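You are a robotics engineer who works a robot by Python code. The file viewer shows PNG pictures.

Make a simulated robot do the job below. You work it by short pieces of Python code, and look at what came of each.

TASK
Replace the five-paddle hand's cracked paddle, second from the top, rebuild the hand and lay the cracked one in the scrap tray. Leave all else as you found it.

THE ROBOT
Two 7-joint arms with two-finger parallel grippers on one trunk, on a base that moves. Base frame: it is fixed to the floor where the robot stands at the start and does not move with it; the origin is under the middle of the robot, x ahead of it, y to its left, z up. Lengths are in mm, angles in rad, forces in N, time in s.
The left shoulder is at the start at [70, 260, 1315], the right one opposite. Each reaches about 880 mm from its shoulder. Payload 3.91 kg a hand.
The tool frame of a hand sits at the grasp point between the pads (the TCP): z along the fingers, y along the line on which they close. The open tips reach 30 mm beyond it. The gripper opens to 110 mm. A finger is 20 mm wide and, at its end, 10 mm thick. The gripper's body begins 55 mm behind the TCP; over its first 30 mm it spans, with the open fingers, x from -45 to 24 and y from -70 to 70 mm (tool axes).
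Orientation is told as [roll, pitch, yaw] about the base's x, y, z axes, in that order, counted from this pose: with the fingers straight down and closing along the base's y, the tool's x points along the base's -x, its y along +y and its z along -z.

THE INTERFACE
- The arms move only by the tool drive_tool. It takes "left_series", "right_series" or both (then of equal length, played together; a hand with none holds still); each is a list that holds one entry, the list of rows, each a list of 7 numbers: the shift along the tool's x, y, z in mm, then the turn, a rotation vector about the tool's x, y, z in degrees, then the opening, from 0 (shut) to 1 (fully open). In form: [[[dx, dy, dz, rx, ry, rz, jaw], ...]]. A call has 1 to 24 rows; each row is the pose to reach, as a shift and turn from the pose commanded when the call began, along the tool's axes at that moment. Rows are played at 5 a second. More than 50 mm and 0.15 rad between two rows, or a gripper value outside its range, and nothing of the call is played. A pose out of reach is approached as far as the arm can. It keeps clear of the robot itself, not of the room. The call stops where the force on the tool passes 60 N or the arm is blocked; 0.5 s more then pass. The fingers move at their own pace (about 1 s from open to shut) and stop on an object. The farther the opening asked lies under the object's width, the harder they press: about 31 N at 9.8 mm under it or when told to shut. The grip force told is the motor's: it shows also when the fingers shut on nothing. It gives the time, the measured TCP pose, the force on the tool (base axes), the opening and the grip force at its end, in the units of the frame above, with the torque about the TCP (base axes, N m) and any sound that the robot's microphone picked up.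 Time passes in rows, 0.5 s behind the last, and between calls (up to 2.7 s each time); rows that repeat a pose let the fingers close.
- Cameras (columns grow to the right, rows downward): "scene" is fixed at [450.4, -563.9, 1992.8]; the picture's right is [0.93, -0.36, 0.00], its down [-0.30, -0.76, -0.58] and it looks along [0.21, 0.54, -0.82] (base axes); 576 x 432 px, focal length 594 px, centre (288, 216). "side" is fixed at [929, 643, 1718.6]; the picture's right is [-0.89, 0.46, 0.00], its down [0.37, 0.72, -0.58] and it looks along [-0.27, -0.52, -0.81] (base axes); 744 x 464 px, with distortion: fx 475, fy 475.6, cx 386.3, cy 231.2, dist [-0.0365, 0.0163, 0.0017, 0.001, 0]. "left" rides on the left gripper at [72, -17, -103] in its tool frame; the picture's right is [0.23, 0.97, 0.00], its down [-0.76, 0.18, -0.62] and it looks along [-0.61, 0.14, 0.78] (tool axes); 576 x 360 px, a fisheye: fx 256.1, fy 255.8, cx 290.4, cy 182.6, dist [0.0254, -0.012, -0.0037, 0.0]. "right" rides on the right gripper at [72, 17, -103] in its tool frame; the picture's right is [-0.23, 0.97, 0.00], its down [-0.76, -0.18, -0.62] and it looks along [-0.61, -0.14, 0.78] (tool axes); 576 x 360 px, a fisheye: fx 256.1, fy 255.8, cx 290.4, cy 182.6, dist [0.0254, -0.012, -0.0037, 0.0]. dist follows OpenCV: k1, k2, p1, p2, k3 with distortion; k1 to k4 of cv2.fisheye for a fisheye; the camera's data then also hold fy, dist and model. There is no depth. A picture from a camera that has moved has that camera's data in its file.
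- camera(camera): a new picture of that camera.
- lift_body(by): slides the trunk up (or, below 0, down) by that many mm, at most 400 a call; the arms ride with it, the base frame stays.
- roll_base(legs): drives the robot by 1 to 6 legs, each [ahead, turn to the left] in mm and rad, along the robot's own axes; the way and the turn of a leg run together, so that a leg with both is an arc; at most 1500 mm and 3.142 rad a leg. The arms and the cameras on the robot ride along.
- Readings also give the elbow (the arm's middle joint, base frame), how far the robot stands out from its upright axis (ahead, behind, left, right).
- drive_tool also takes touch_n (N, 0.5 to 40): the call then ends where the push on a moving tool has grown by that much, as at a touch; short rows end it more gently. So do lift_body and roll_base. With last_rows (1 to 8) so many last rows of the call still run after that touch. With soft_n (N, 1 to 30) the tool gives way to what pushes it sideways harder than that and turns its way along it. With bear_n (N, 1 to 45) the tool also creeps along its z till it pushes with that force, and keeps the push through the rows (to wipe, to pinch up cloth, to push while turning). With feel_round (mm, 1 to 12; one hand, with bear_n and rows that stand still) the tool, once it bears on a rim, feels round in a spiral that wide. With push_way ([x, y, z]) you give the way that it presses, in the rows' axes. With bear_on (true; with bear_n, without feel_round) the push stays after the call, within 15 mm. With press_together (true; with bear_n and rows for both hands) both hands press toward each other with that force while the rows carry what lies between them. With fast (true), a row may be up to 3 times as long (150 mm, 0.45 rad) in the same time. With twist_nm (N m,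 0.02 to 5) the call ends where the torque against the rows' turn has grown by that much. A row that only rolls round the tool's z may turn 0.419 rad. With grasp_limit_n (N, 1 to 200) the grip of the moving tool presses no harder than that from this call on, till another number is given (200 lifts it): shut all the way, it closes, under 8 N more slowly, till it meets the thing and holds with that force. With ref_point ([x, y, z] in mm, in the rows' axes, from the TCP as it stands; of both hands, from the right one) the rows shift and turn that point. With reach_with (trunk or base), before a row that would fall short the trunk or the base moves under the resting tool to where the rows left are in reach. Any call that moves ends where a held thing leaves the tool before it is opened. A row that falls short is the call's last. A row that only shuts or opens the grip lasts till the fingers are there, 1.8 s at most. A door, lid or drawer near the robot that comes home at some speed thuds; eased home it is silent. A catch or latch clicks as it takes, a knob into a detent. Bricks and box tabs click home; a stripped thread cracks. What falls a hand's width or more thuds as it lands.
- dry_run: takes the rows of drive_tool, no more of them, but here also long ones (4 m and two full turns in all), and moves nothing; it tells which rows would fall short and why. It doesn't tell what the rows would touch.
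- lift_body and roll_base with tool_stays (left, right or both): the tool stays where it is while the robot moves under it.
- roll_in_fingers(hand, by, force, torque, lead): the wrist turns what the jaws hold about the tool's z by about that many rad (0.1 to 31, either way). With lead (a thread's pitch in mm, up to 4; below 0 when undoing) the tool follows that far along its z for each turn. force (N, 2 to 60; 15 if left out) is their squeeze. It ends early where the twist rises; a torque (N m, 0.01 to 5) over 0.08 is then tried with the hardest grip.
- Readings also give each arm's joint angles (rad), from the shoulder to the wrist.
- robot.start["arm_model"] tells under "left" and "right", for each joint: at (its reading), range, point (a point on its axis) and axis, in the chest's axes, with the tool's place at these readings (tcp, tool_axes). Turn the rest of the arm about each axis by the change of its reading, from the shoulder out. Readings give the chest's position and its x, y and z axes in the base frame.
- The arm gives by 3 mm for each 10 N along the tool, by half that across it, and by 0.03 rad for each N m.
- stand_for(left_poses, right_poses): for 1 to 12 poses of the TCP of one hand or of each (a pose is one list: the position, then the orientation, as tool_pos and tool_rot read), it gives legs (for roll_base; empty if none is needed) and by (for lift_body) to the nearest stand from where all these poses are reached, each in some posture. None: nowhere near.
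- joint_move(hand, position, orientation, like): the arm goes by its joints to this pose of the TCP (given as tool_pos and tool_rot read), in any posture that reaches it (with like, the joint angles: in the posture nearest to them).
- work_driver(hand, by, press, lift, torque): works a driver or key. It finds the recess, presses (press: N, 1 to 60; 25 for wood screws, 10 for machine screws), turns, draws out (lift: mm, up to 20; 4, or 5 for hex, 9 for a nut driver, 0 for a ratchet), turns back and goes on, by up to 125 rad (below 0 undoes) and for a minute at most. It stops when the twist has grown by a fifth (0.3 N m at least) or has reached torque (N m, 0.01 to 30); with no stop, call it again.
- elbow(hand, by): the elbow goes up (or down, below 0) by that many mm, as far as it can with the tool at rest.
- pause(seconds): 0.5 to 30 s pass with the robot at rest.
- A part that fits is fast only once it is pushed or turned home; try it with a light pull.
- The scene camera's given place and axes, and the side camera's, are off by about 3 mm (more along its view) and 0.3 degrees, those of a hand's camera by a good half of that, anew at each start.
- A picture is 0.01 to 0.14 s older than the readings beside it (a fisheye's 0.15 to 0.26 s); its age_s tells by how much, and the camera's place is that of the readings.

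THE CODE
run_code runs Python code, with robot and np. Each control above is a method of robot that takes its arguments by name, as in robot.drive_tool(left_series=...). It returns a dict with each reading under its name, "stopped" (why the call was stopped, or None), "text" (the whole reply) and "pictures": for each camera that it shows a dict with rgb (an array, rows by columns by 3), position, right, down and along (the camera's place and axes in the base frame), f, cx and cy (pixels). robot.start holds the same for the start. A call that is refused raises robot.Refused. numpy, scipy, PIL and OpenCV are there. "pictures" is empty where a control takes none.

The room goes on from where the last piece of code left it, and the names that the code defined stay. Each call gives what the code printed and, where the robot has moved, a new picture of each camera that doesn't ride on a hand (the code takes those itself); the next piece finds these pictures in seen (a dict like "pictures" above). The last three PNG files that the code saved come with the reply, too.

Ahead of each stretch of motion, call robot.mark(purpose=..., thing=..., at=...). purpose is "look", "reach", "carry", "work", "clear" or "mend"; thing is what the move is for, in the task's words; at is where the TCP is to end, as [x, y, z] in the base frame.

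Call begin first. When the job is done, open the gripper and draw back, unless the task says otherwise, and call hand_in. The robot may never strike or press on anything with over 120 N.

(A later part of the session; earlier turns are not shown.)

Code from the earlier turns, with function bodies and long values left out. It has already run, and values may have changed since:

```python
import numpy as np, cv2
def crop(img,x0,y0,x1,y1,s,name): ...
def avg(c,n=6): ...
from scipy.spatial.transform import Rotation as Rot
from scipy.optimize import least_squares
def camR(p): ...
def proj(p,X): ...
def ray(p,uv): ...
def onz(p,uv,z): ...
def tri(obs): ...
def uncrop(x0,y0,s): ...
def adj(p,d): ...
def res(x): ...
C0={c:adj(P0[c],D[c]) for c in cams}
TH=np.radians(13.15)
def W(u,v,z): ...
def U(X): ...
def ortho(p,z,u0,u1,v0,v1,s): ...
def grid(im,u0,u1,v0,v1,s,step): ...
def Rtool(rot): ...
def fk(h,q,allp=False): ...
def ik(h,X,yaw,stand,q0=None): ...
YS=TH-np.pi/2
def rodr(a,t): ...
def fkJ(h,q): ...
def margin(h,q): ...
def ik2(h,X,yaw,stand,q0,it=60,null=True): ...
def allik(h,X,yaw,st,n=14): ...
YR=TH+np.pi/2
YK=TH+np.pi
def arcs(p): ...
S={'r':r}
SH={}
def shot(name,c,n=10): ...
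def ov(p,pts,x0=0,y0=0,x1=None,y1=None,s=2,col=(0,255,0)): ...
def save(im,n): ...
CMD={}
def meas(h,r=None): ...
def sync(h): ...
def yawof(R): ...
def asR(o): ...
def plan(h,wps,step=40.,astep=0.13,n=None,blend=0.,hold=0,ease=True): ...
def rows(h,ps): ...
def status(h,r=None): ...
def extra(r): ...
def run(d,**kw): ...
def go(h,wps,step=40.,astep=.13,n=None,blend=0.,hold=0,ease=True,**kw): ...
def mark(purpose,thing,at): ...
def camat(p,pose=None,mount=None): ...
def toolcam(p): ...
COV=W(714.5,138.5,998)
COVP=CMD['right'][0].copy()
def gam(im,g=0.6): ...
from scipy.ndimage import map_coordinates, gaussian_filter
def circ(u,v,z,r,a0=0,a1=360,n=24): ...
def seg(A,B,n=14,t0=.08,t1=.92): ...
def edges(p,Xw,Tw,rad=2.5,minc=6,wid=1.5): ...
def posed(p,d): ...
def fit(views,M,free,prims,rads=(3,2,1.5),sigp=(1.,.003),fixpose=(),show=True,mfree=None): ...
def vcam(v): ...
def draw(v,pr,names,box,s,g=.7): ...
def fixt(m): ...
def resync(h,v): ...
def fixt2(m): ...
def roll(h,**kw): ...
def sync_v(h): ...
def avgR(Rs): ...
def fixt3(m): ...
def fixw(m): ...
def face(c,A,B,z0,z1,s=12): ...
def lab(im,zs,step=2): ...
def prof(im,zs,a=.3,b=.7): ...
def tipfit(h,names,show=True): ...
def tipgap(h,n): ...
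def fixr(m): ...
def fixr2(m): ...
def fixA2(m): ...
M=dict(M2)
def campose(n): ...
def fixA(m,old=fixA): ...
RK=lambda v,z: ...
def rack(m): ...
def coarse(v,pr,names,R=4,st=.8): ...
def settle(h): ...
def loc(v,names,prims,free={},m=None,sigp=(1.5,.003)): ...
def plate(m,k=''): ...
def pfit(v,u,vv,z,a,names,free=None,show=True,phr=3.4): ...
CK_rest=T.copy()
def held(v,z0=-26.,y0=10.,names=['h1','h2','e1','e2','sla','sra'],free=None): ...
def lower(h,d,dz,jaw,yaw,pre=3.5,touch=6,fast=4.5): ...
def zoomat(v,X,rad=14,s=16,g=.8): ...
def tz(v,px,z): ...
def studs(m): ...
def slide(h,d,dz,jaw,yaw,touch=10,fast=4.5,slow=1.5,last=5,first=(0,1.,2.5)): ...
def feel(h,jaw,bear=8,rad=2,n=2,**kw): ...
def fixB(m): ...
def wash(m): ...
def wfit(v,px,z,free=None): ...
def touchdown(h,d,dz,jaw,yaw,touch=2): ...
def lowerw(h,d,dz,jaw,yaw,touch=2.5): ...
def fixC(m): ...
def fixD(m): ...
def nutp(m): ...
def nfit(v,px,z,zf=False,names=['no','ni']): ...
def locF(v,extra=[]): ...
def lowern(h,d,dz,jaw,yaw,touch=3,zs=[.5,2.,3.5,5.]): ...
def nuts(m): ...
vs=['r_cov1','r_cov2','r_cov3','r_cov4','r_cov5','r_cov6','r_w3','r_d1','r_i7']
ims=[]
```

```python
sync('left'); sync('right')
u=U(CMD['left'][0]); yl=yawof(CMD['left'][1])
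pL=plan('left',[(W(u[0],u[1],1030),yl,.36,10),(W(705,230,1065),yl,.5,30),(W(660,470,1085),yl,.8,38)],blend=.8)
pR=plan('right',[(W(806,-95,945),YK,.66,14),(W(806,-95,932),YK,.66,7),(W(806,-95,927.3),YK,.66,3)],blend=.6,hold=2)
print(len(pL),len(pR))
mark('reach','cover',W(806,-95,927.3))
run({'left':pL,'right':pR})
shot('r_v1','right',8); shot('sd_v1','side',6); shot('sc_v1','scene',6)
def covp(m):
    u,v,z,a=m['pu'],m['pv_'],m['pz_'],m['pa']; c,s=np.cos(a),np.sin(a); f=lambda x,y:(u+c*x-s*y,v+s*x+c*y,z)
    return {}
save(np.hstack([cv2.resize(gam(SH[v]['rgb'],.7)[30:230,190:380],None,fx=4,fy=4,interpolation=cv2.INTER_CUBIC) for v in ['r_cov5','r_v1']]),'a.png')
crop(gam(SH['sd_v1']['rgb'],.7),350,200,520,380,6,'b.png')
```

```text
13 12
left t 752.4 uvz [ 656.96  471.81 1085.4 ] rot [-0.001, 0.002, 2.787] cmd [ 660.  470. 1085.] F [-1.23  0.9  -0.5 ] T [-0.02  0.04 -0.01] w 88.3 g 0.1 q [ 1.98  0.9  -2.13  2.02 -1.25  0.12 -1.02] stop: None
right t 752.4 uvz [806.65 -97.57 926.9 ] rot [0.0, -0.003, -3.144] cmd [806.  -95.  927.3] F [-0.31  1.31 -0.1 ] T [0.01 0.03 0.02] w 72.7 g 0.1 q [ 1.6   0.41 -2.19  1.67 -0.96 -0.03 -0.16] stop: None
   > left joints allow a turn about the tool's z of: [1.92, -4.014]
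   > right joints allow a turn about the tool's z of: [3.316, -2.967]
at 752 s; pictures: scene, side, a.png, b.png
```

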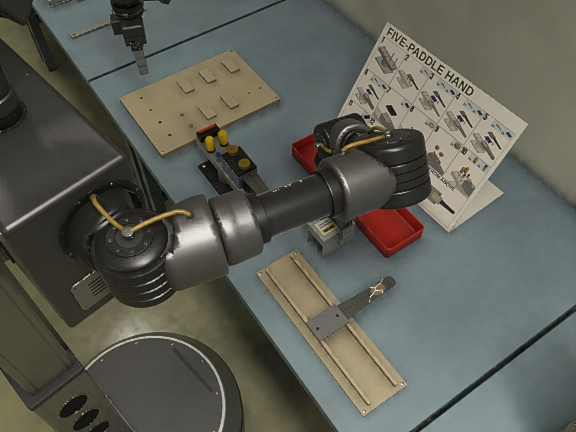

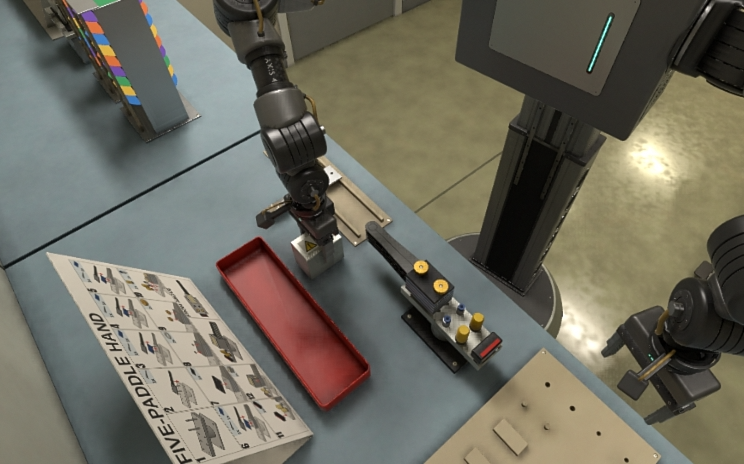

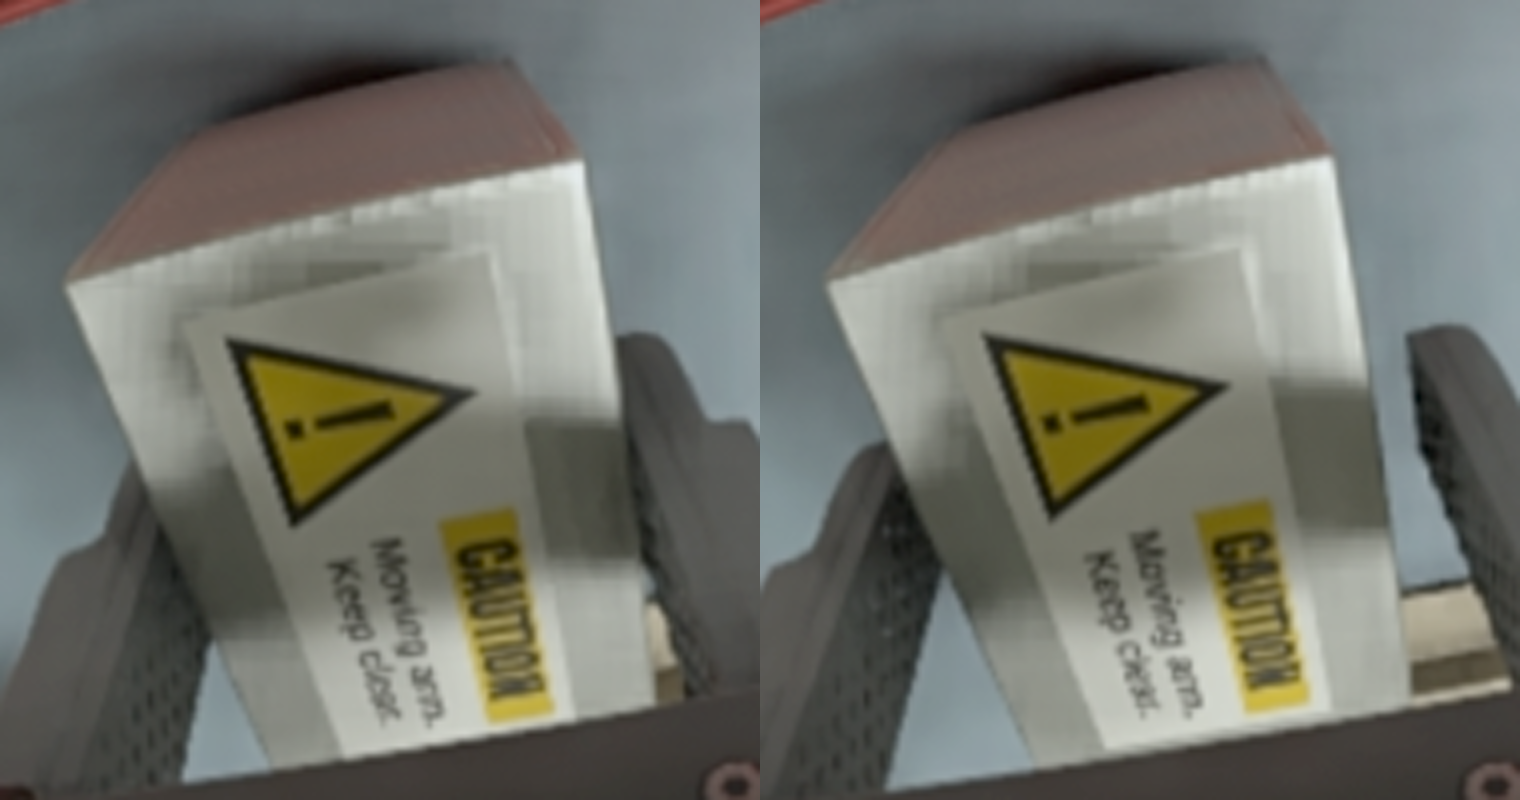

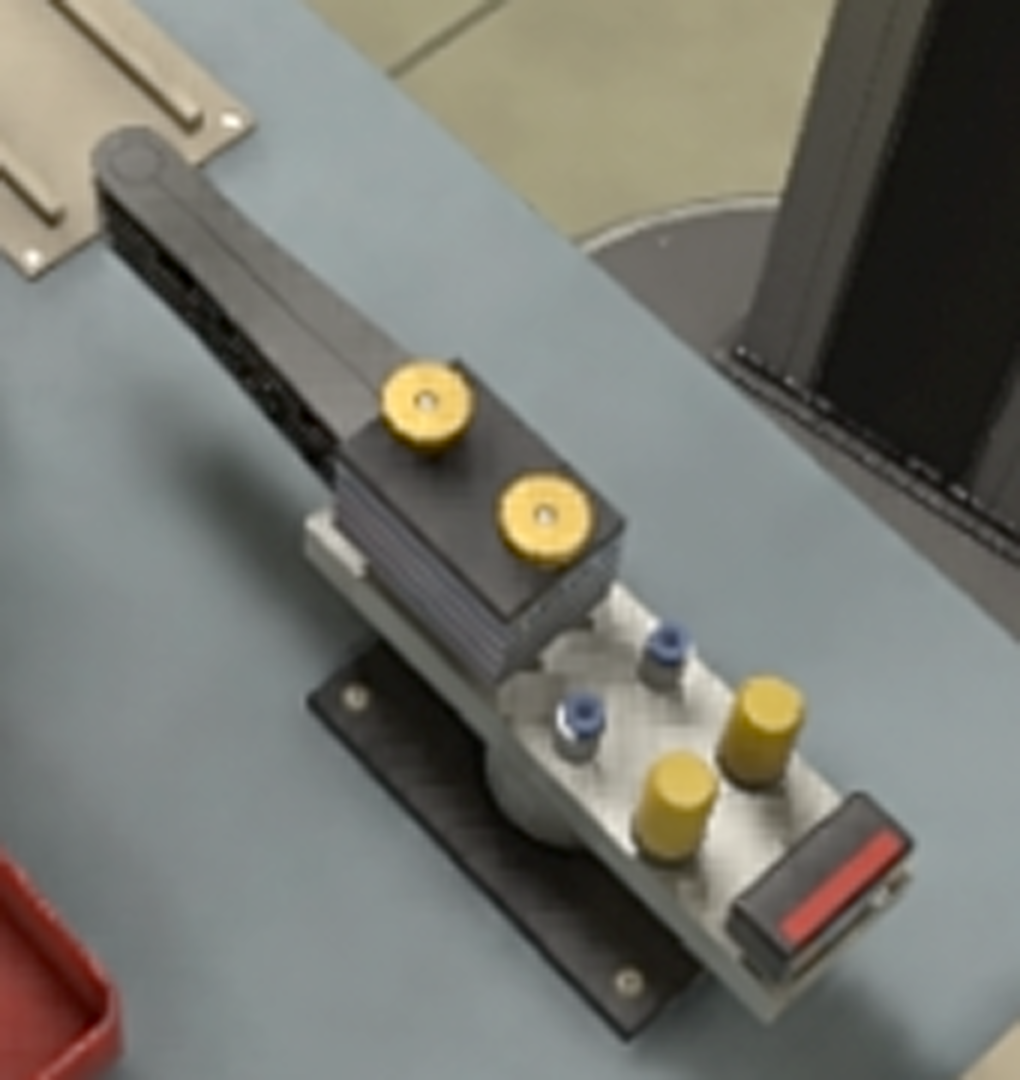

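```python
u=U(CMD['right'][0]); p=W(u[0],u[1]+.4,u[2]-1.2)
run({'right':[(p,asR(YK),.66),(p,asR(YK),.42),(p,asR(YK),.42)]})
shot('r_v2','right',8)
# in-hand offset of the cover against the seated reference, by aligning its label
def inhand(ref,cur,z0):
    A=SH[ref]; B=SH[cur]; ca,cb=toolcam(A),toolcam(B)
    def feat(p):
        im=p['rgb'].astype(float); s=im.sum(2)+30
        return [gaussian_filter((im[...,0]+im[...,1]-2*im[...,2])/s,.8), gaussian_filter(np.log(s),.7)-gaussian_filter(np.log(s),3)]
    fa,fb=feat(A),feat(B)
    mask=np.zeros((360,576),np.uint8); cv2.fillPoly(mask,[np.array([(243,112),(308,98),(323,203),(276,213)])],1)
    ys,xs=np.nonzero(mask); X=np.array([onz(ca,(x,y),z0) for x,y in zip(xs,ys)]); c=X.mean(0)*[0,0,1]
    def res(x):
        uv=proj(cb,(X-c)@Rot.from_rotvec([0,0,x[3]]).as_matrix().T+c+x[:3])
        return np.concatenate([(map_coordinates(b,[uv[:,1],uv[:,0]],order=1)-a[ys,xs])*w for a,b,w in zip(fa,fb,(3,1))])
    s=least_squares(res,np.zeros(4),x_scale=[1,1,1,.02],loss='soft_l1',f_scale=.05); print(ref,'->',cur,np.round(s.x,3),round(s.cost,2)); return s.x
c=toolcam(SH['r_cov5'])
for z in (-4,-2,0,2,4): print(z,onz(c,(206,100),z),onz(c,(335.5,69),z),np.linalg.norm(onz(c,(206,100),z)-onz(c,(335.5,69),z)))
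```

```text
right t 753.3 uvz [805.57 -95.16 926.6 ] rot [0.0, -0.002, -3.144] cmd [806.  -94.6 926.1] F [-0.73  0.38  0.1 ] T [-0.01  0.01 -0.01] w 57.8 g 30.6 q [ 1.6   0.41 -2.19  1.67 -0.96 -0.03 -0.16] stop: None
   > left_mean force: [0.41, -0.01, 0.3]
   > right_mean force: [-0.43, 0.57, 0.43]
   > right joints allow a turn about the tool's z of: [3.316, -2.967]
-4 [ 45.54 -25.89  -4.  ] [45.6  28.18 -4.  ] 54.06549166324261
-2 [ 45.01 -26.74  -2.  ] [45.07 28.42 -2.  ] 55.15332851763381
0 [ 44.47 -27.59   0.  ] [44.54 28.65  0.  ] 56.24116537202501
2 [ 43.94 -28.44   2.  ] [44.   28.89  2.  ] 57.32900222641621
4 [ 43.41 -29.29   4.  ] [43.47 29.13  4.  ] 58.41683908080741
at 753 s; pictures: scene, side
```

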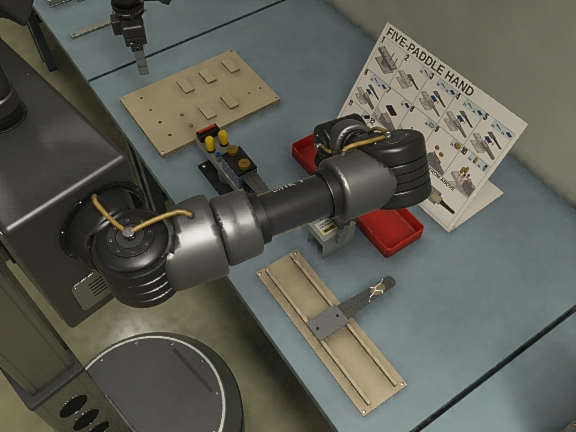

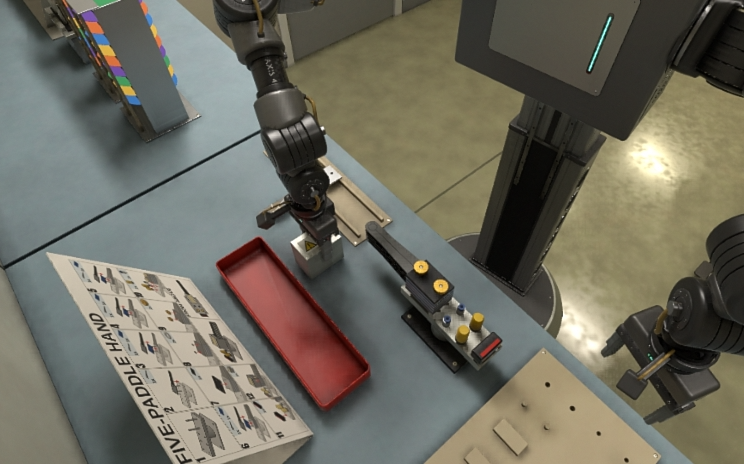

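```python
e=inhand('r_cov5','r_v2',4.); e2=inhand('r_cov2','r_v2',4.); inhand('r_cov2','r_cov3',4.)
u=U(CMD['right'][0]); tu,tv=714.9-e2[1],138.5-e2[0]
mark('carry','cover',W(tu,tv,997))
go('right',[(W(u[0],u[1],945),YK,.42,10),(W(u[0],u[1]+4,1040),YK+.1,.42,32),(W(765,20,1085),YK+.85,.42,40),(W(tu+2,tv-10,1086),YS,.42,30),(W(tu,tv,1076),YS,.42,9),(W(tu,tv,1069),YS,.42,4)],blend=.8,hold=2)
shot('r_v3','right',8); shot('sd_v3','side',6); shot('l_v3','left',6)
for v in ['r_cov2','r_cov3','r_v3']:
    loc(v,['bin','bif','pn','pf','footf'],fixA)
e3=inhand('r_cov2','r_v3',4.)
save(np.hstack([draw(v,fixA(M),['bin','bif','pn','pf','footf'],(190,0,380,220),3) for v in ['r_cov2','r_cov3','r_v3']]),'a.png')
crop(gam(SH['sd_v3']['rgb'],.7),350,170,520,350,6,'b.png')
```

```text
r_cov5 -> r_v2 [ 0.14 -0.04 -0.04 -0.01] 4.19
r_cov2 -> r_v2 [ 0.1  -0.19 -0.06 -0.01] 78.91
r_cov2 -> r_cov3 [ 0.19 -0.01 -0.26 -0.  ] 11.68
right t 758.0 uvz [ 713.84  136.79 1068.6 ] rot [0.002, 0.0, -1.577] cmd [ 715.09  138.4  1069.  ] F [ 0.17 -0.14 -2.8 ] T [-0.04  0.04 -0.04] w 57.8 g 31.2 q [ 1.91 -0.14 -2.05  1.68 -1.01  0.28 -1.16] stop: None
   > left_mean force: [0.1, -0.2, 0.09]
   > right_mean force: [0.42, -0.07, -0.84]
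   > right joints allow a turn about the tool's z of: [4.189, -2.094]
r_cov2 tool [714.6  138.49 996.87] rot [0.001, -0.001, -1.5716] d [-0.83 -0.7   0.37] bin:20/0.12 bif:20/0.15 pn:13/0.22 pf:8/0.05 footf:13/0.14
r_cov3 tool [ 714.44  139.1  1088.52] rot [-0.0019, -0.0014, -1.5718] d [-0.94  0.11 -1.78] bin:17/0.24 bif:19/0.24 pn:14/0.10 pf:9/0.11 footf:13/0.09
r_v3 tool [ 714.03  137.46 1068.14] rot [0.002, 0.0002, -1.5765] d [ 0.2   0.67 -0.46] bin:19/0.24 bif:20/0.14 pn:13/0.10 pf:8/0.14 footf:13/0.06
r_cov2 -> r_v3 [ 0.08 -0.09  0.06 -0.01] 8.25
at 758 s; pictures: scene, side, a.png, b.png
```

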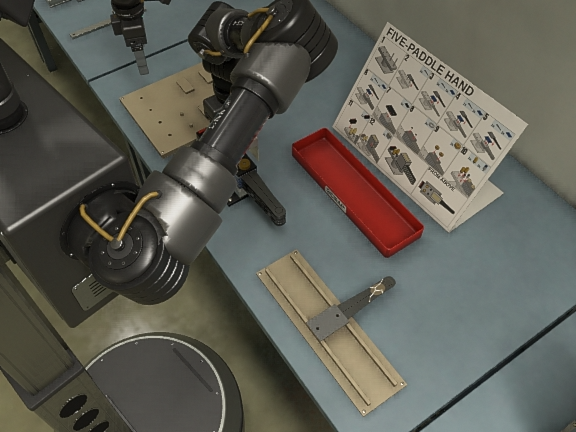

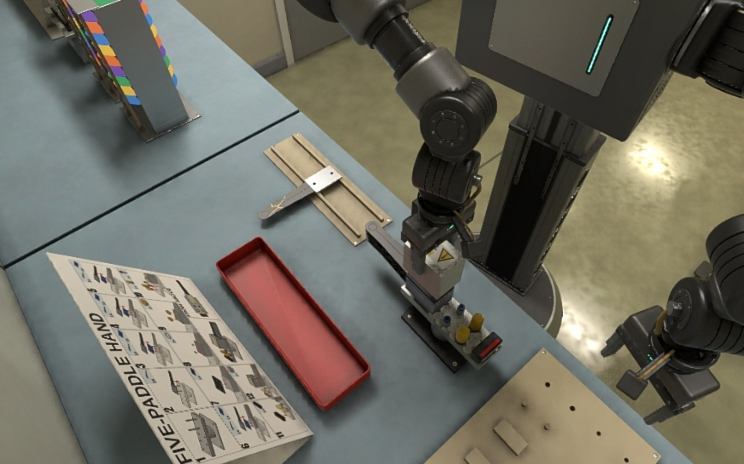

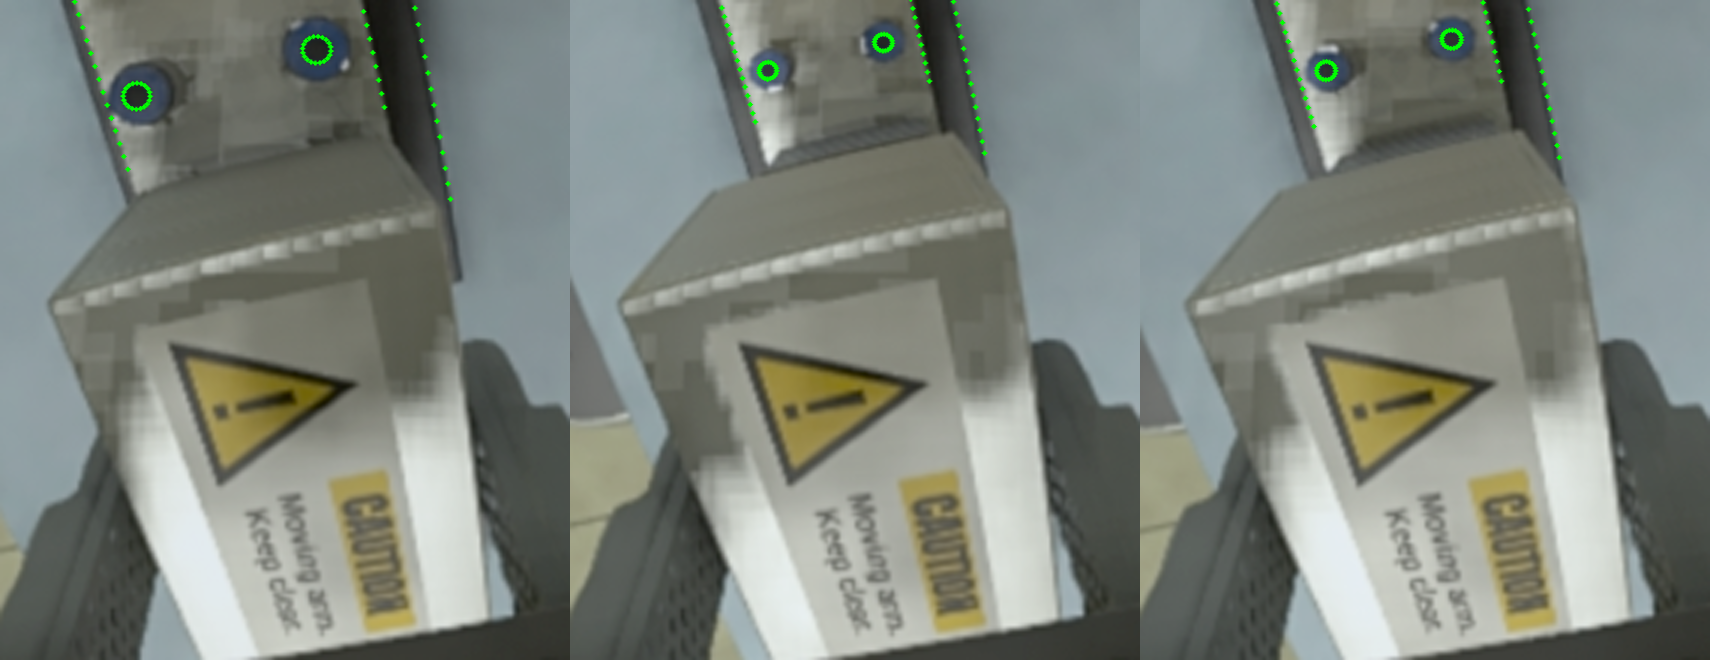

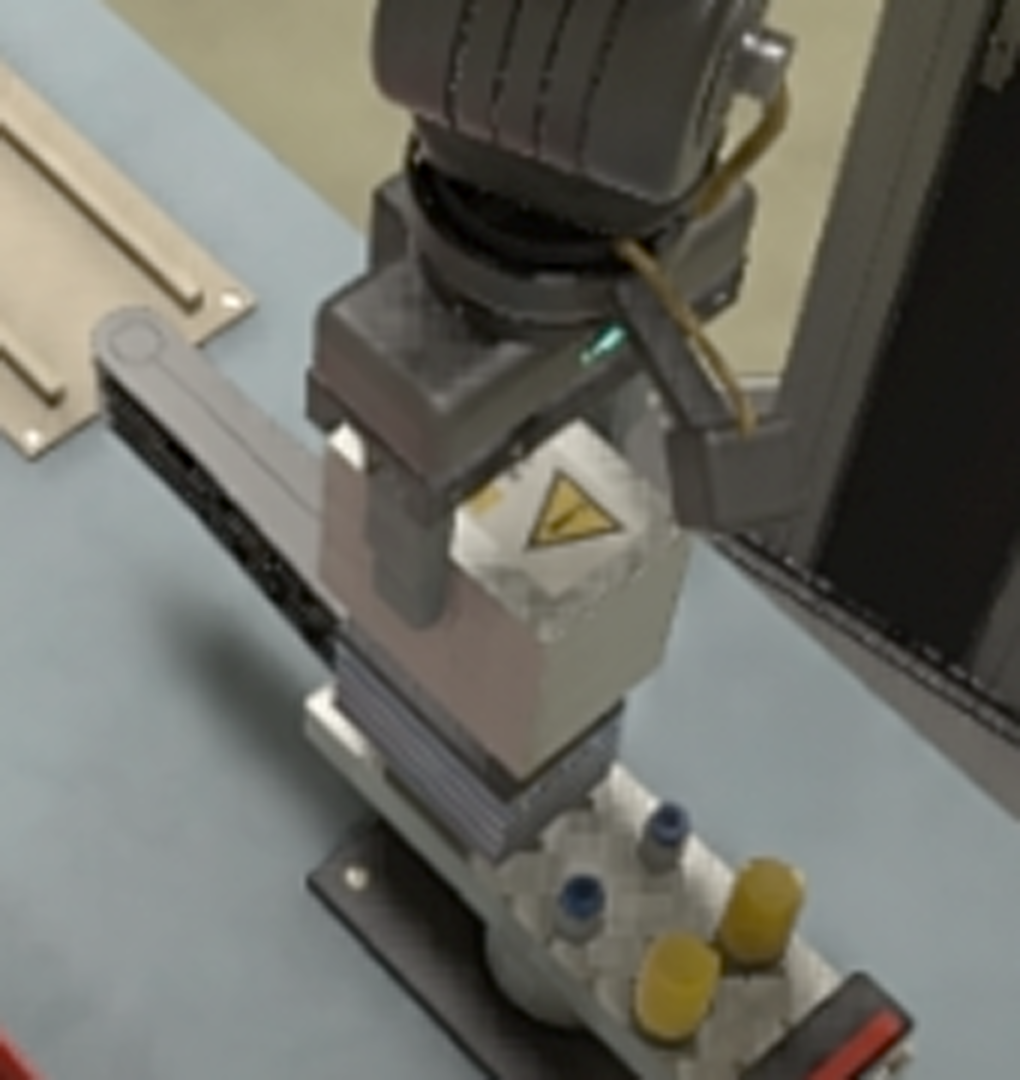

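```python
u=U(CMD['right'][0]); x,y=u[0]+.5,u[1]+.8; z0=U(meas('right')[0])[2]
zs=[2,6,10.5,15,18.5,21,24,28.5,33,37.5,42,46.5,51,55.5,60,63.5,66,68,69.5,71,72,73]
r=run({'right':[(W(x,y,u[2]-z),asR(YS),.42) for z in zs]},touch_n=6)
if r['stopped']: CMD['right']=(W(x,y,u[2]+U(meas('right')[0])[2]-z0),CMD['right'][1])
shot('r_v4','right',8); shot('sd_v4','side',6)
loc('r_v4',['bin','bif','pn','pf','footf'],fixA); e3=inhand('r_cov2','r_v4',4.)
save(np.hstack([draw(v,fixA(M),[],(190,0,380,220),4) for v in ['r_cov2','r_v4']]),'a.png')
crop(gam(SH['sd_v4']['rgb'],.7),350,190,520,370,6,'b.png')
```

```text
right t 763.0 uvz [716.18 139.32 997.1 ] rot [0.002, -0.002, -1.577] cmd [715.59 139.2  996.  ] F [ 0.25  1.07 -0.7 ] T [-0.21  0.07  0.02] w 57.9 g 30.9 q [ 1.77 -0.18 -2.15  1.6  -0.95  0.18 -1.19] stop: None
   > right joints allow a turn about the tool's z of: [4.363, -1.92]
   > heard: snap
r_v4 tool [714.73 138.75 997.12] rot [0.0033, -0.002, -1.5765] d [-1.45 -0.58  0.02] bin:20/0.11 bif:20/0.13 pn:13/0.43 pf:8/0.12 footf:13/0.09
r_cov2 -> r_v4 [ 0.09 -0.07  0.02 -0.01] 6.0
at 763 s; pictures: scene, side, a.png, b.png
```

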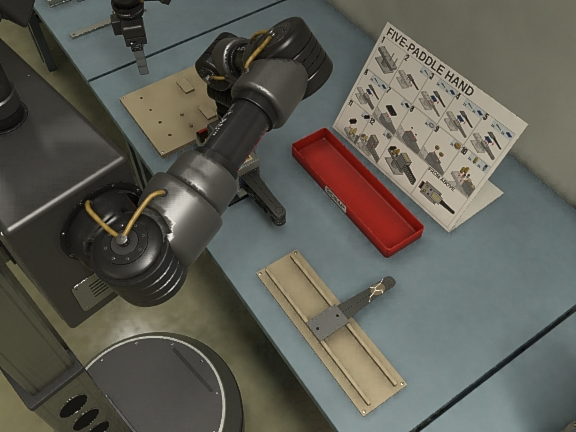

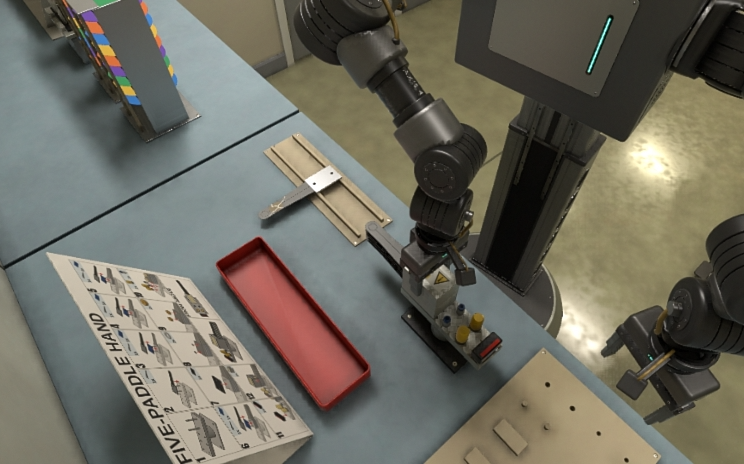

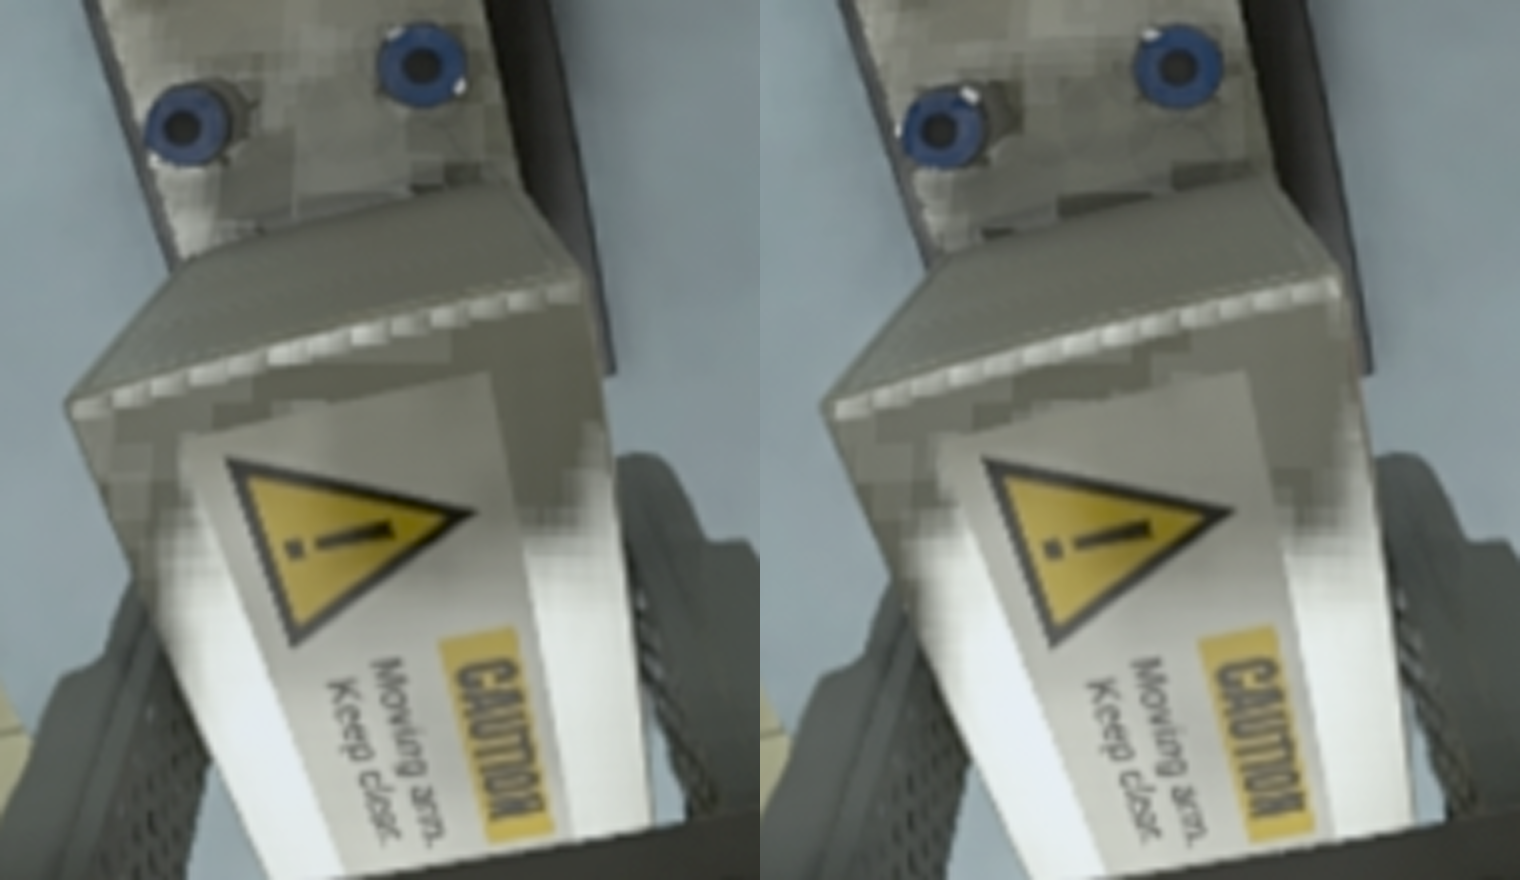

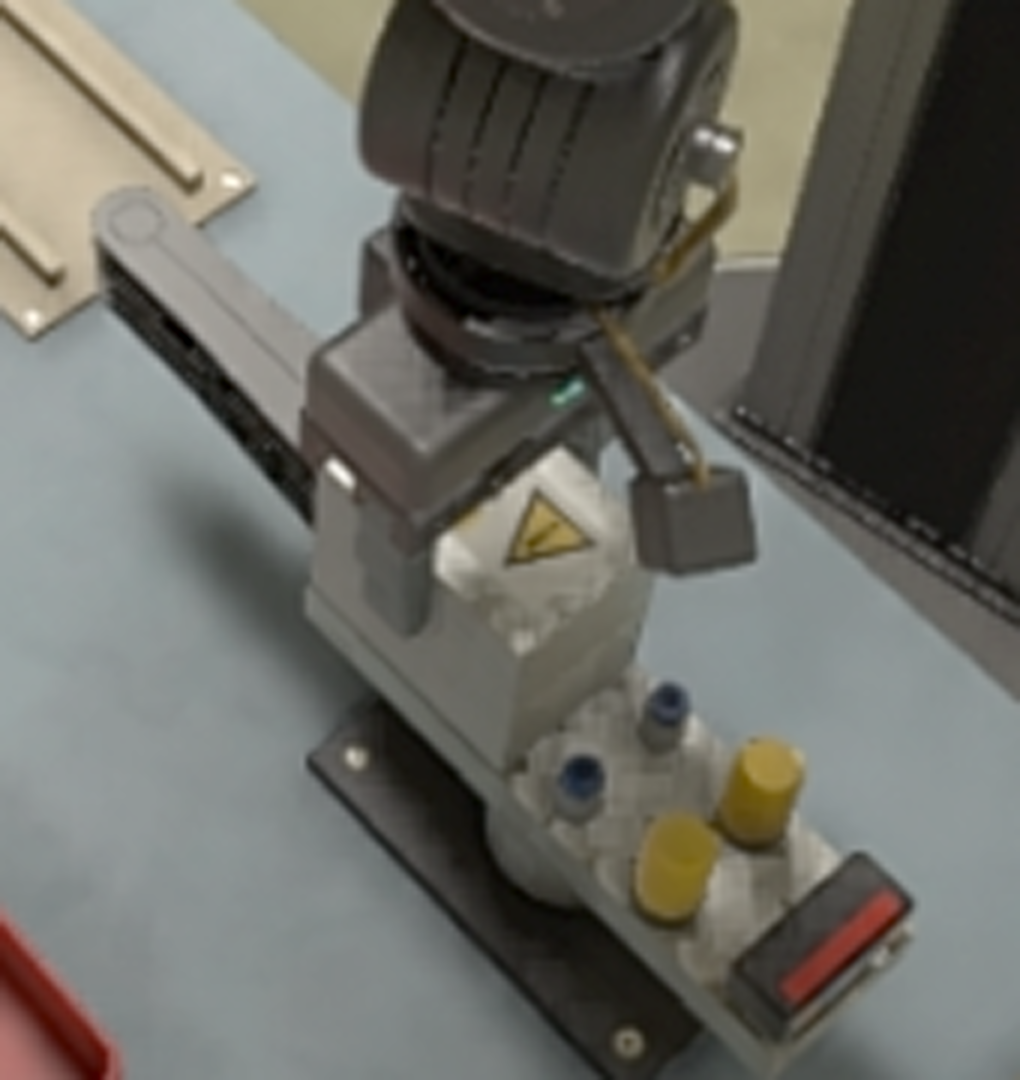

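```python
u=U(CMD['right'][0]); COVH=CMD['right'][0].copy()
mark('work','cover',W(u[0],u[1],u[2]+1.7))
r=run({'right':[(W(u[0],u[1],u[2]+z),asR(YS),.42) for z in (.9,1.7,1.7,1.7)]})
shot('r_v5','right',6); loc('r_v5',['bin','bif','pn','pf','footf'],fixA); inhand('r_cov2','r_v5',4.);
```

```text
right t 763.8 uvz [715.07 138.55 995.9 ] rot [0.002, -0.002, -1.577] cmd [715.59 139.2  997.7 ] F [-1.38  1.14 -4.9 ] T [-0.36 -0.25 -0.02] w 57.8 g 31.4 q [ 1.77 -0.18 -2.15  1.61 -0.95  0.18 -1.19] stop: None
   > left_mean force: [0.02, -0.16, 0.22]
   > right_mean force: [-0.94, -1.18, -5.06]
   > right joints allow a turn about the tool's z of: [4.363, -1.92]
r_v5 tool [714.53 138.19 996.79] rot [0.0036, -0.0019, -1.5769] d [-0.54 -0.36  0.89] bin:20/0.14 bif:20/0.17 pn:13/0.29 pf:8/0.10 footf:12/0.07
r_cov2 -> r_v5 [ 0.17 -0.04 -0.09 -0.01] 6.08
at 764 s; pictures: scene, side
```

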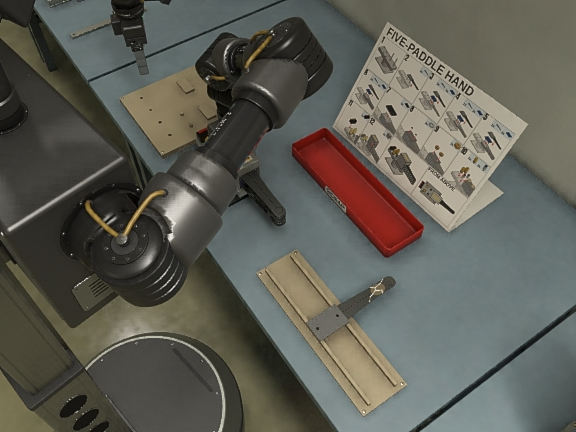

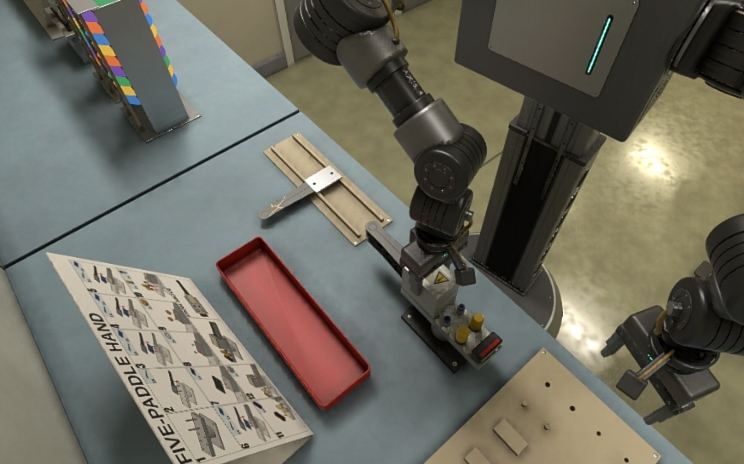

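```python
u=U(COVH); p=W(u[0]-.3,u[1]-.3,u[2]+.4)
mark('clear','cover',W(u[0],u[1],1035))
run({'right':[(p,asR(YS),.42),(p,asR(YS),.66),(p,asR(YS),.66)]})
ck=U(CK_rest); ck=np.array([686.2,-261.5,900.])
mark('reach','cracked paddle',W(*ck))
go('right',[(W(u[0],u[1],1020),YS,.66,12),(W(u[0],u[1]-15,1046),YS,.66,24),(W(700,-70,1040),YK+.8,.62,40),(W(ck[0],ck[1]+4,960),YK,.58,34),(W(ck[0],ck[1],920),YK,.58,20),(W(ck[0],ck[1],905),YK,.58,9),(W(*ck),YK,.58,4)],blend=.8,hold=1,astep=.14)
shot('r_z1','right',6); shot('sd_z1','side',6); shot('sc_z1','scene',6)
v='r_z1'; SH[v]['d']=np.zeros(6); SH[v]['pose']=meas('right',SH[v]['read'])
m=held(v,z0=-26.5,y0=10)
save(draw(v,plate(m),['h1','h2','e1','e2','sla','sra'],(200,30,470,220),4),'a.png')
crop(gam(SH['sd_z1']['rgb'],.8),0,180,520,464,3,'b.png')
```

```text
right t 764.7 uvz [715.58 138.95 997.5 ] rot [0.002, -0.002, -1.577] cmd [715.29 138.9  996.4 ] F [-0.69  0.57 -0.3 ] T [-0.02 -0.01 -0.02] w 72.7 g 0.0 q [ 1.77 -0.18 -2.15  1.6  -0.95  0.18 -1.19] stop: None
   > left_mean force: [-0.34, -0.2, -0.16]
   > right_mean force: [-0.01, 0.28, 0.2]
   > right joints allow a turn about the tool's z of: [4.363, -1.92]
right t 769.4 uvz [ 685.75 -261.67  901.5 ] rot [-0.002, -0.002, -3.146] cmd [ 686.2 -261.5  900. ] F [-0.01  0.82  0.5 ] T [ 0.01 -0.02 -0.02] w 63.7 g 0.1 q [ 1.47  0.95 -2.15  2.11 -1.01 -0.37 -0.33] stop: None
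   > right joints allow a turn about the tool's z of: [3.316, -2.618]
r_z1 tool [ 685.75 -261.67  901.5 ] rot [-0.002, -0.002, -3.1455] d [0. 0. 0.] h1:17/0.67 h2:20/0.14 e1:15/0.25 e2:7/0.66 sla:6/0.25 sra:6/0.25
{'pu': 676.268, 'pv_': -261.257, 'pz_': 872.518, 'pa': -6.277, 'phr': 3.227}
   plate centre - C [ -38.4  -400.86] top z 872.5 yaw err 1.5774 in tool [-9.43 -0.32 29.  ]
at 769 s; pictures: scene, side, a.png, b.png
```

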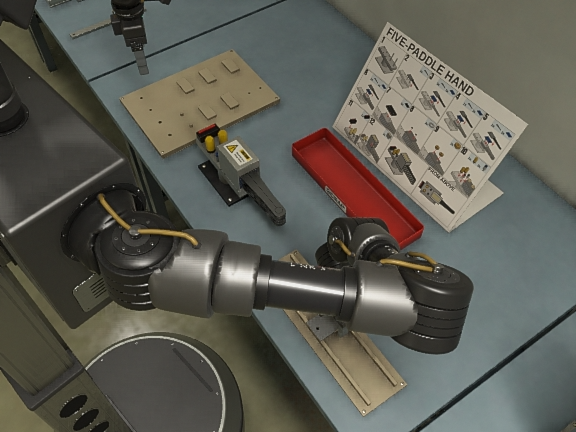

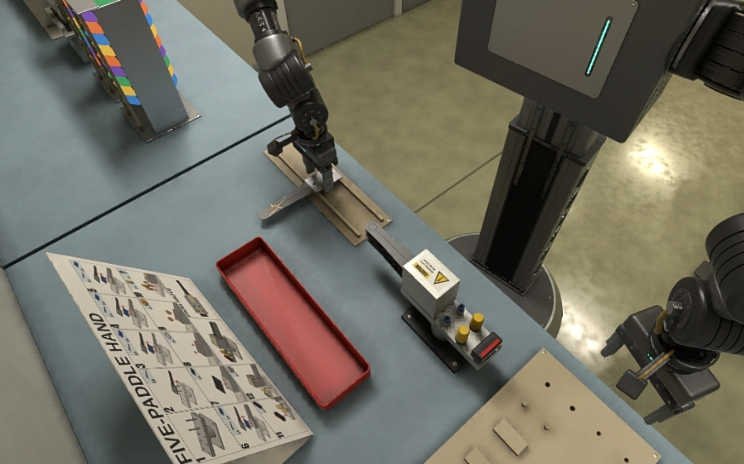

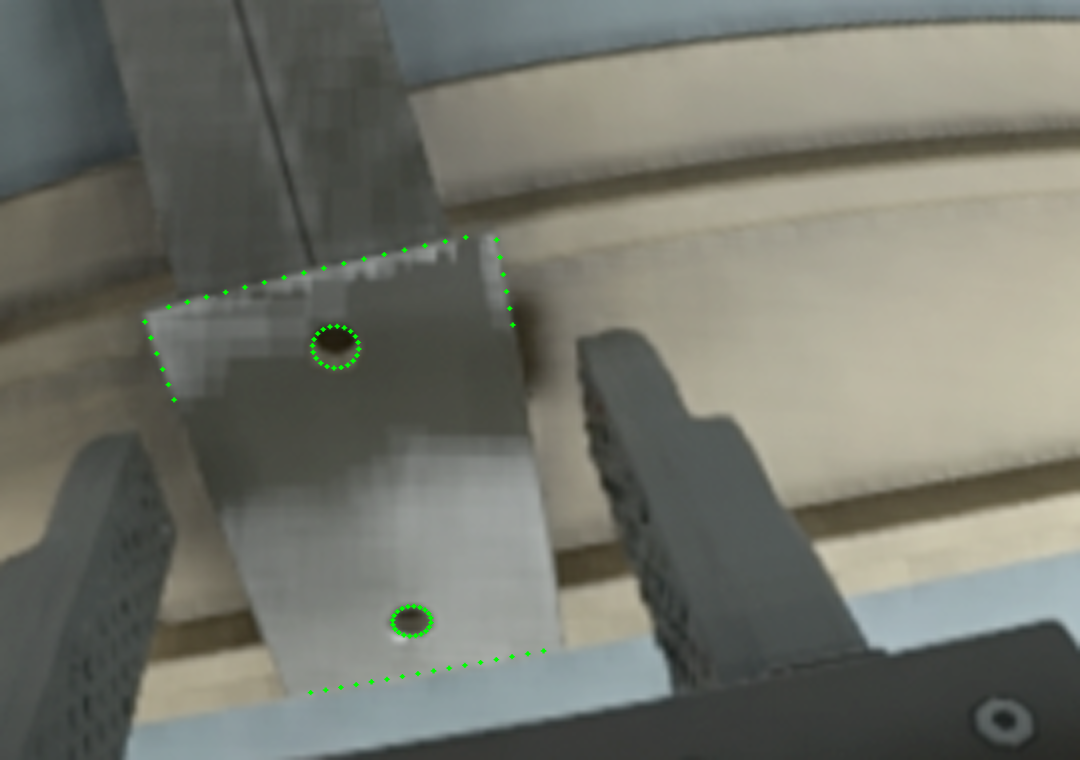

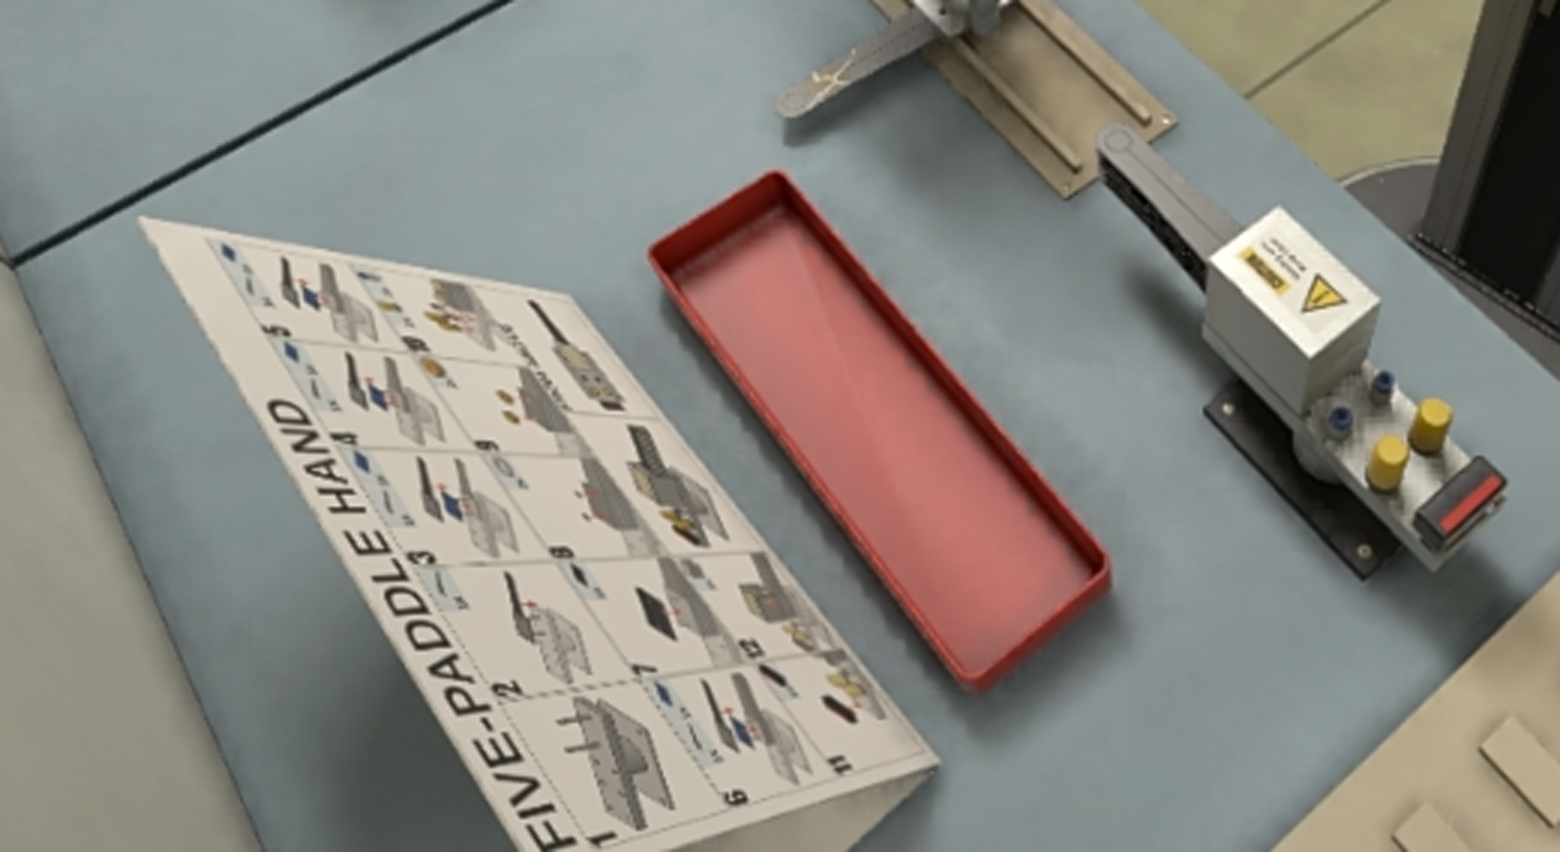

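```python
print(C0.keys())
sd_,sc_=C0['side'],C0['scene']
for n,px in dict(a=(216.2,263.8),b=(258.8,236.5),c=(369.5,366.2),d=(324.5,407.2)).items(): print('side',n,U(onz(sd_,px,889)))
for n,px in dict(c=(292,145.5),d=(325.5,127.5),a=(423,225.5)).items(): print('scene',n,U(onz(sc_,px,889)))
print('card foot',U(onz(sd_,(190.5,277.5),850)),U(onz(sd_,(312.5,434.5),850)))
print('tip',U(onz(sd_,(259.5,217),873)))
def tri2(a,pa,b,pb):
    A=np.zeros((3,3));B=np.zeros(3)
    for p,x in ((a,pa),(b,pb)):
        d=ray(p,x); d=d/np.linalg.norm(d); Q=np.eye(3)-np.outer(d,d); A+=Q; B+=Q@p['position']
    return U(np.linalg.solve(A,B))
print('card top',tri2(sd_,(46.5,252),sc_,(527.5,123.5)))
u=U(CMD['right'][0])
wps=[(W(u[0],u[1],915),YK,.37,9),(W(u[0]+10,u[1]+5,965),YK-.05,.37,26),(W(830,-110,985),YR+.65,.37,40),(W(930,12,965),YR,.37,32),(W(933,22,925),YR,.37,16),(W(933,22,893),YR,.37,12)]
ps=plan('right',wps,blend=.8); print(len(ps))
r=robot.dry_run(right_series=[rows('right',ps)]); print(r['text'])
```

```text
dict_keys(['scene', 'side', 'left', 'right'])
side a [ 984.68 -201.93  889.  ]
side b [ 881.79 -203.66  889.  ]
side c [880.43 167.1  889.  ]
side d [983.81 172.84 889.  ]
scene c [881.17 166.5  889.  ]
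scene d [986.52 168.7  889.  ]
scene a [ 987.37 -199.21  889.  ]
card foot [1039.84 -236.1   850.  ] [1023.77  185.29  850.  ]
tip [ 849.29 -260.43  873.  ]
card top [1192.65 -223.4  1115.54]
22
every row is in reach
at 769 s; pictures: scene, side
```

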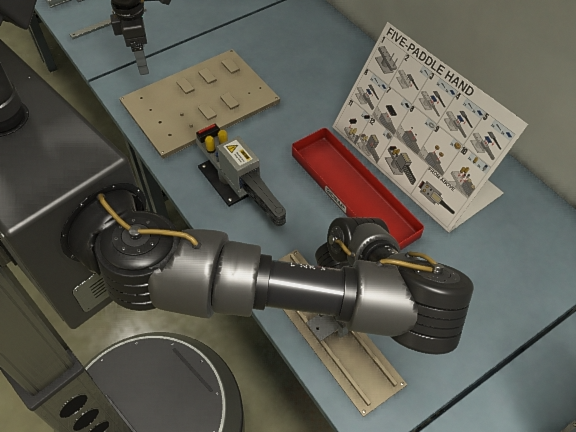

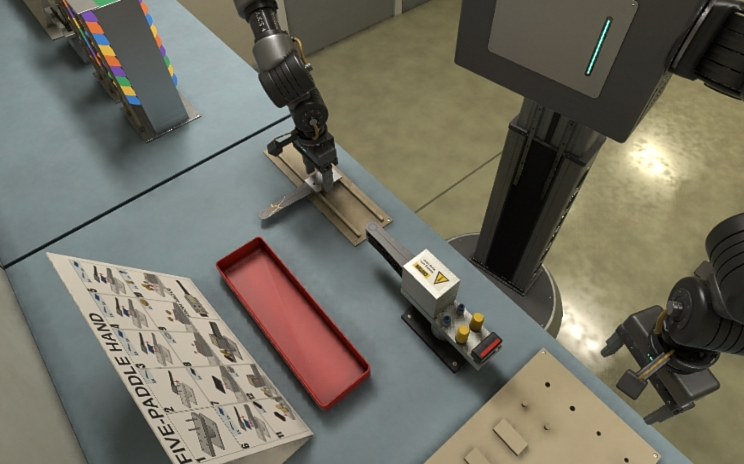

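```python
u=U(CMD['right'][0]); p=W(u[0],u[1]+.2,u[2]-1.5)
run({'right':[(p,asR(YK),.58),(p,asR(YK),.37),(p,asR(YK),.37)]})
assert S['r']['right_grasp_force']>20 and 48<S['r']['right_grip_width']<51
mark('carry','cracked paddle',W(933,22,885))
wps=[(W(u[0],u[1],915),YK,.37,9),(W(u[0]+10,u[1]+5,965),YK-.05,.37,26),(W(830,-110,985),YR+.65,.37,40),(W(930,12,968),YR,.37,32),(W(933,22,945),YR,.37,14),(W(933,22,930),YR,.37,7)]
go('right',wps,blend=.8,hold=1)
shot('r_z2','right',6); shot('sd_z2','side',4)
crop(gam(SH['r_z2']['rgb'],.7),0,0,576,360,2,'a.png')
```

```text
right t 770.3 uvz [ 686.28 -261.59  897.9 ] rot [-0.002, -0.004, -3.146] cmd [ 686.2 -261.3  898.5] F [-0.94  1.25  0.  ] T [ 0.04 -0.01 -0.01] w 49.5 g 27.3 q [ 1.47  0.95 -2.15  2.1  -1.   -0.37 -0.34] stop: None
   > left_mean force: [0.01, 0.12, 0.21]
   > right_mean force: [-0.25, 0.06, 0.33]
   > right joints allow a turn about the tool's z of: [3.316, -2.618]
right t 775.0 uvz [932.62  20.05 931.8 ] rot [0.0, -0.004, 1.572] cmd [933.  22. 930.] F [ 0.57 -0.65 -2.5 ] T [0.07 0.04 0.01] w 49.5 g 27.0 q [ 1.44 -0.07 -2.03  0.55 -1.2   0.31  0.88] stop: None
   > right joints allow a turn about the tool's z of: [2.269, -4.363]
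at 775 s; pictures: scene, side, a.png
```

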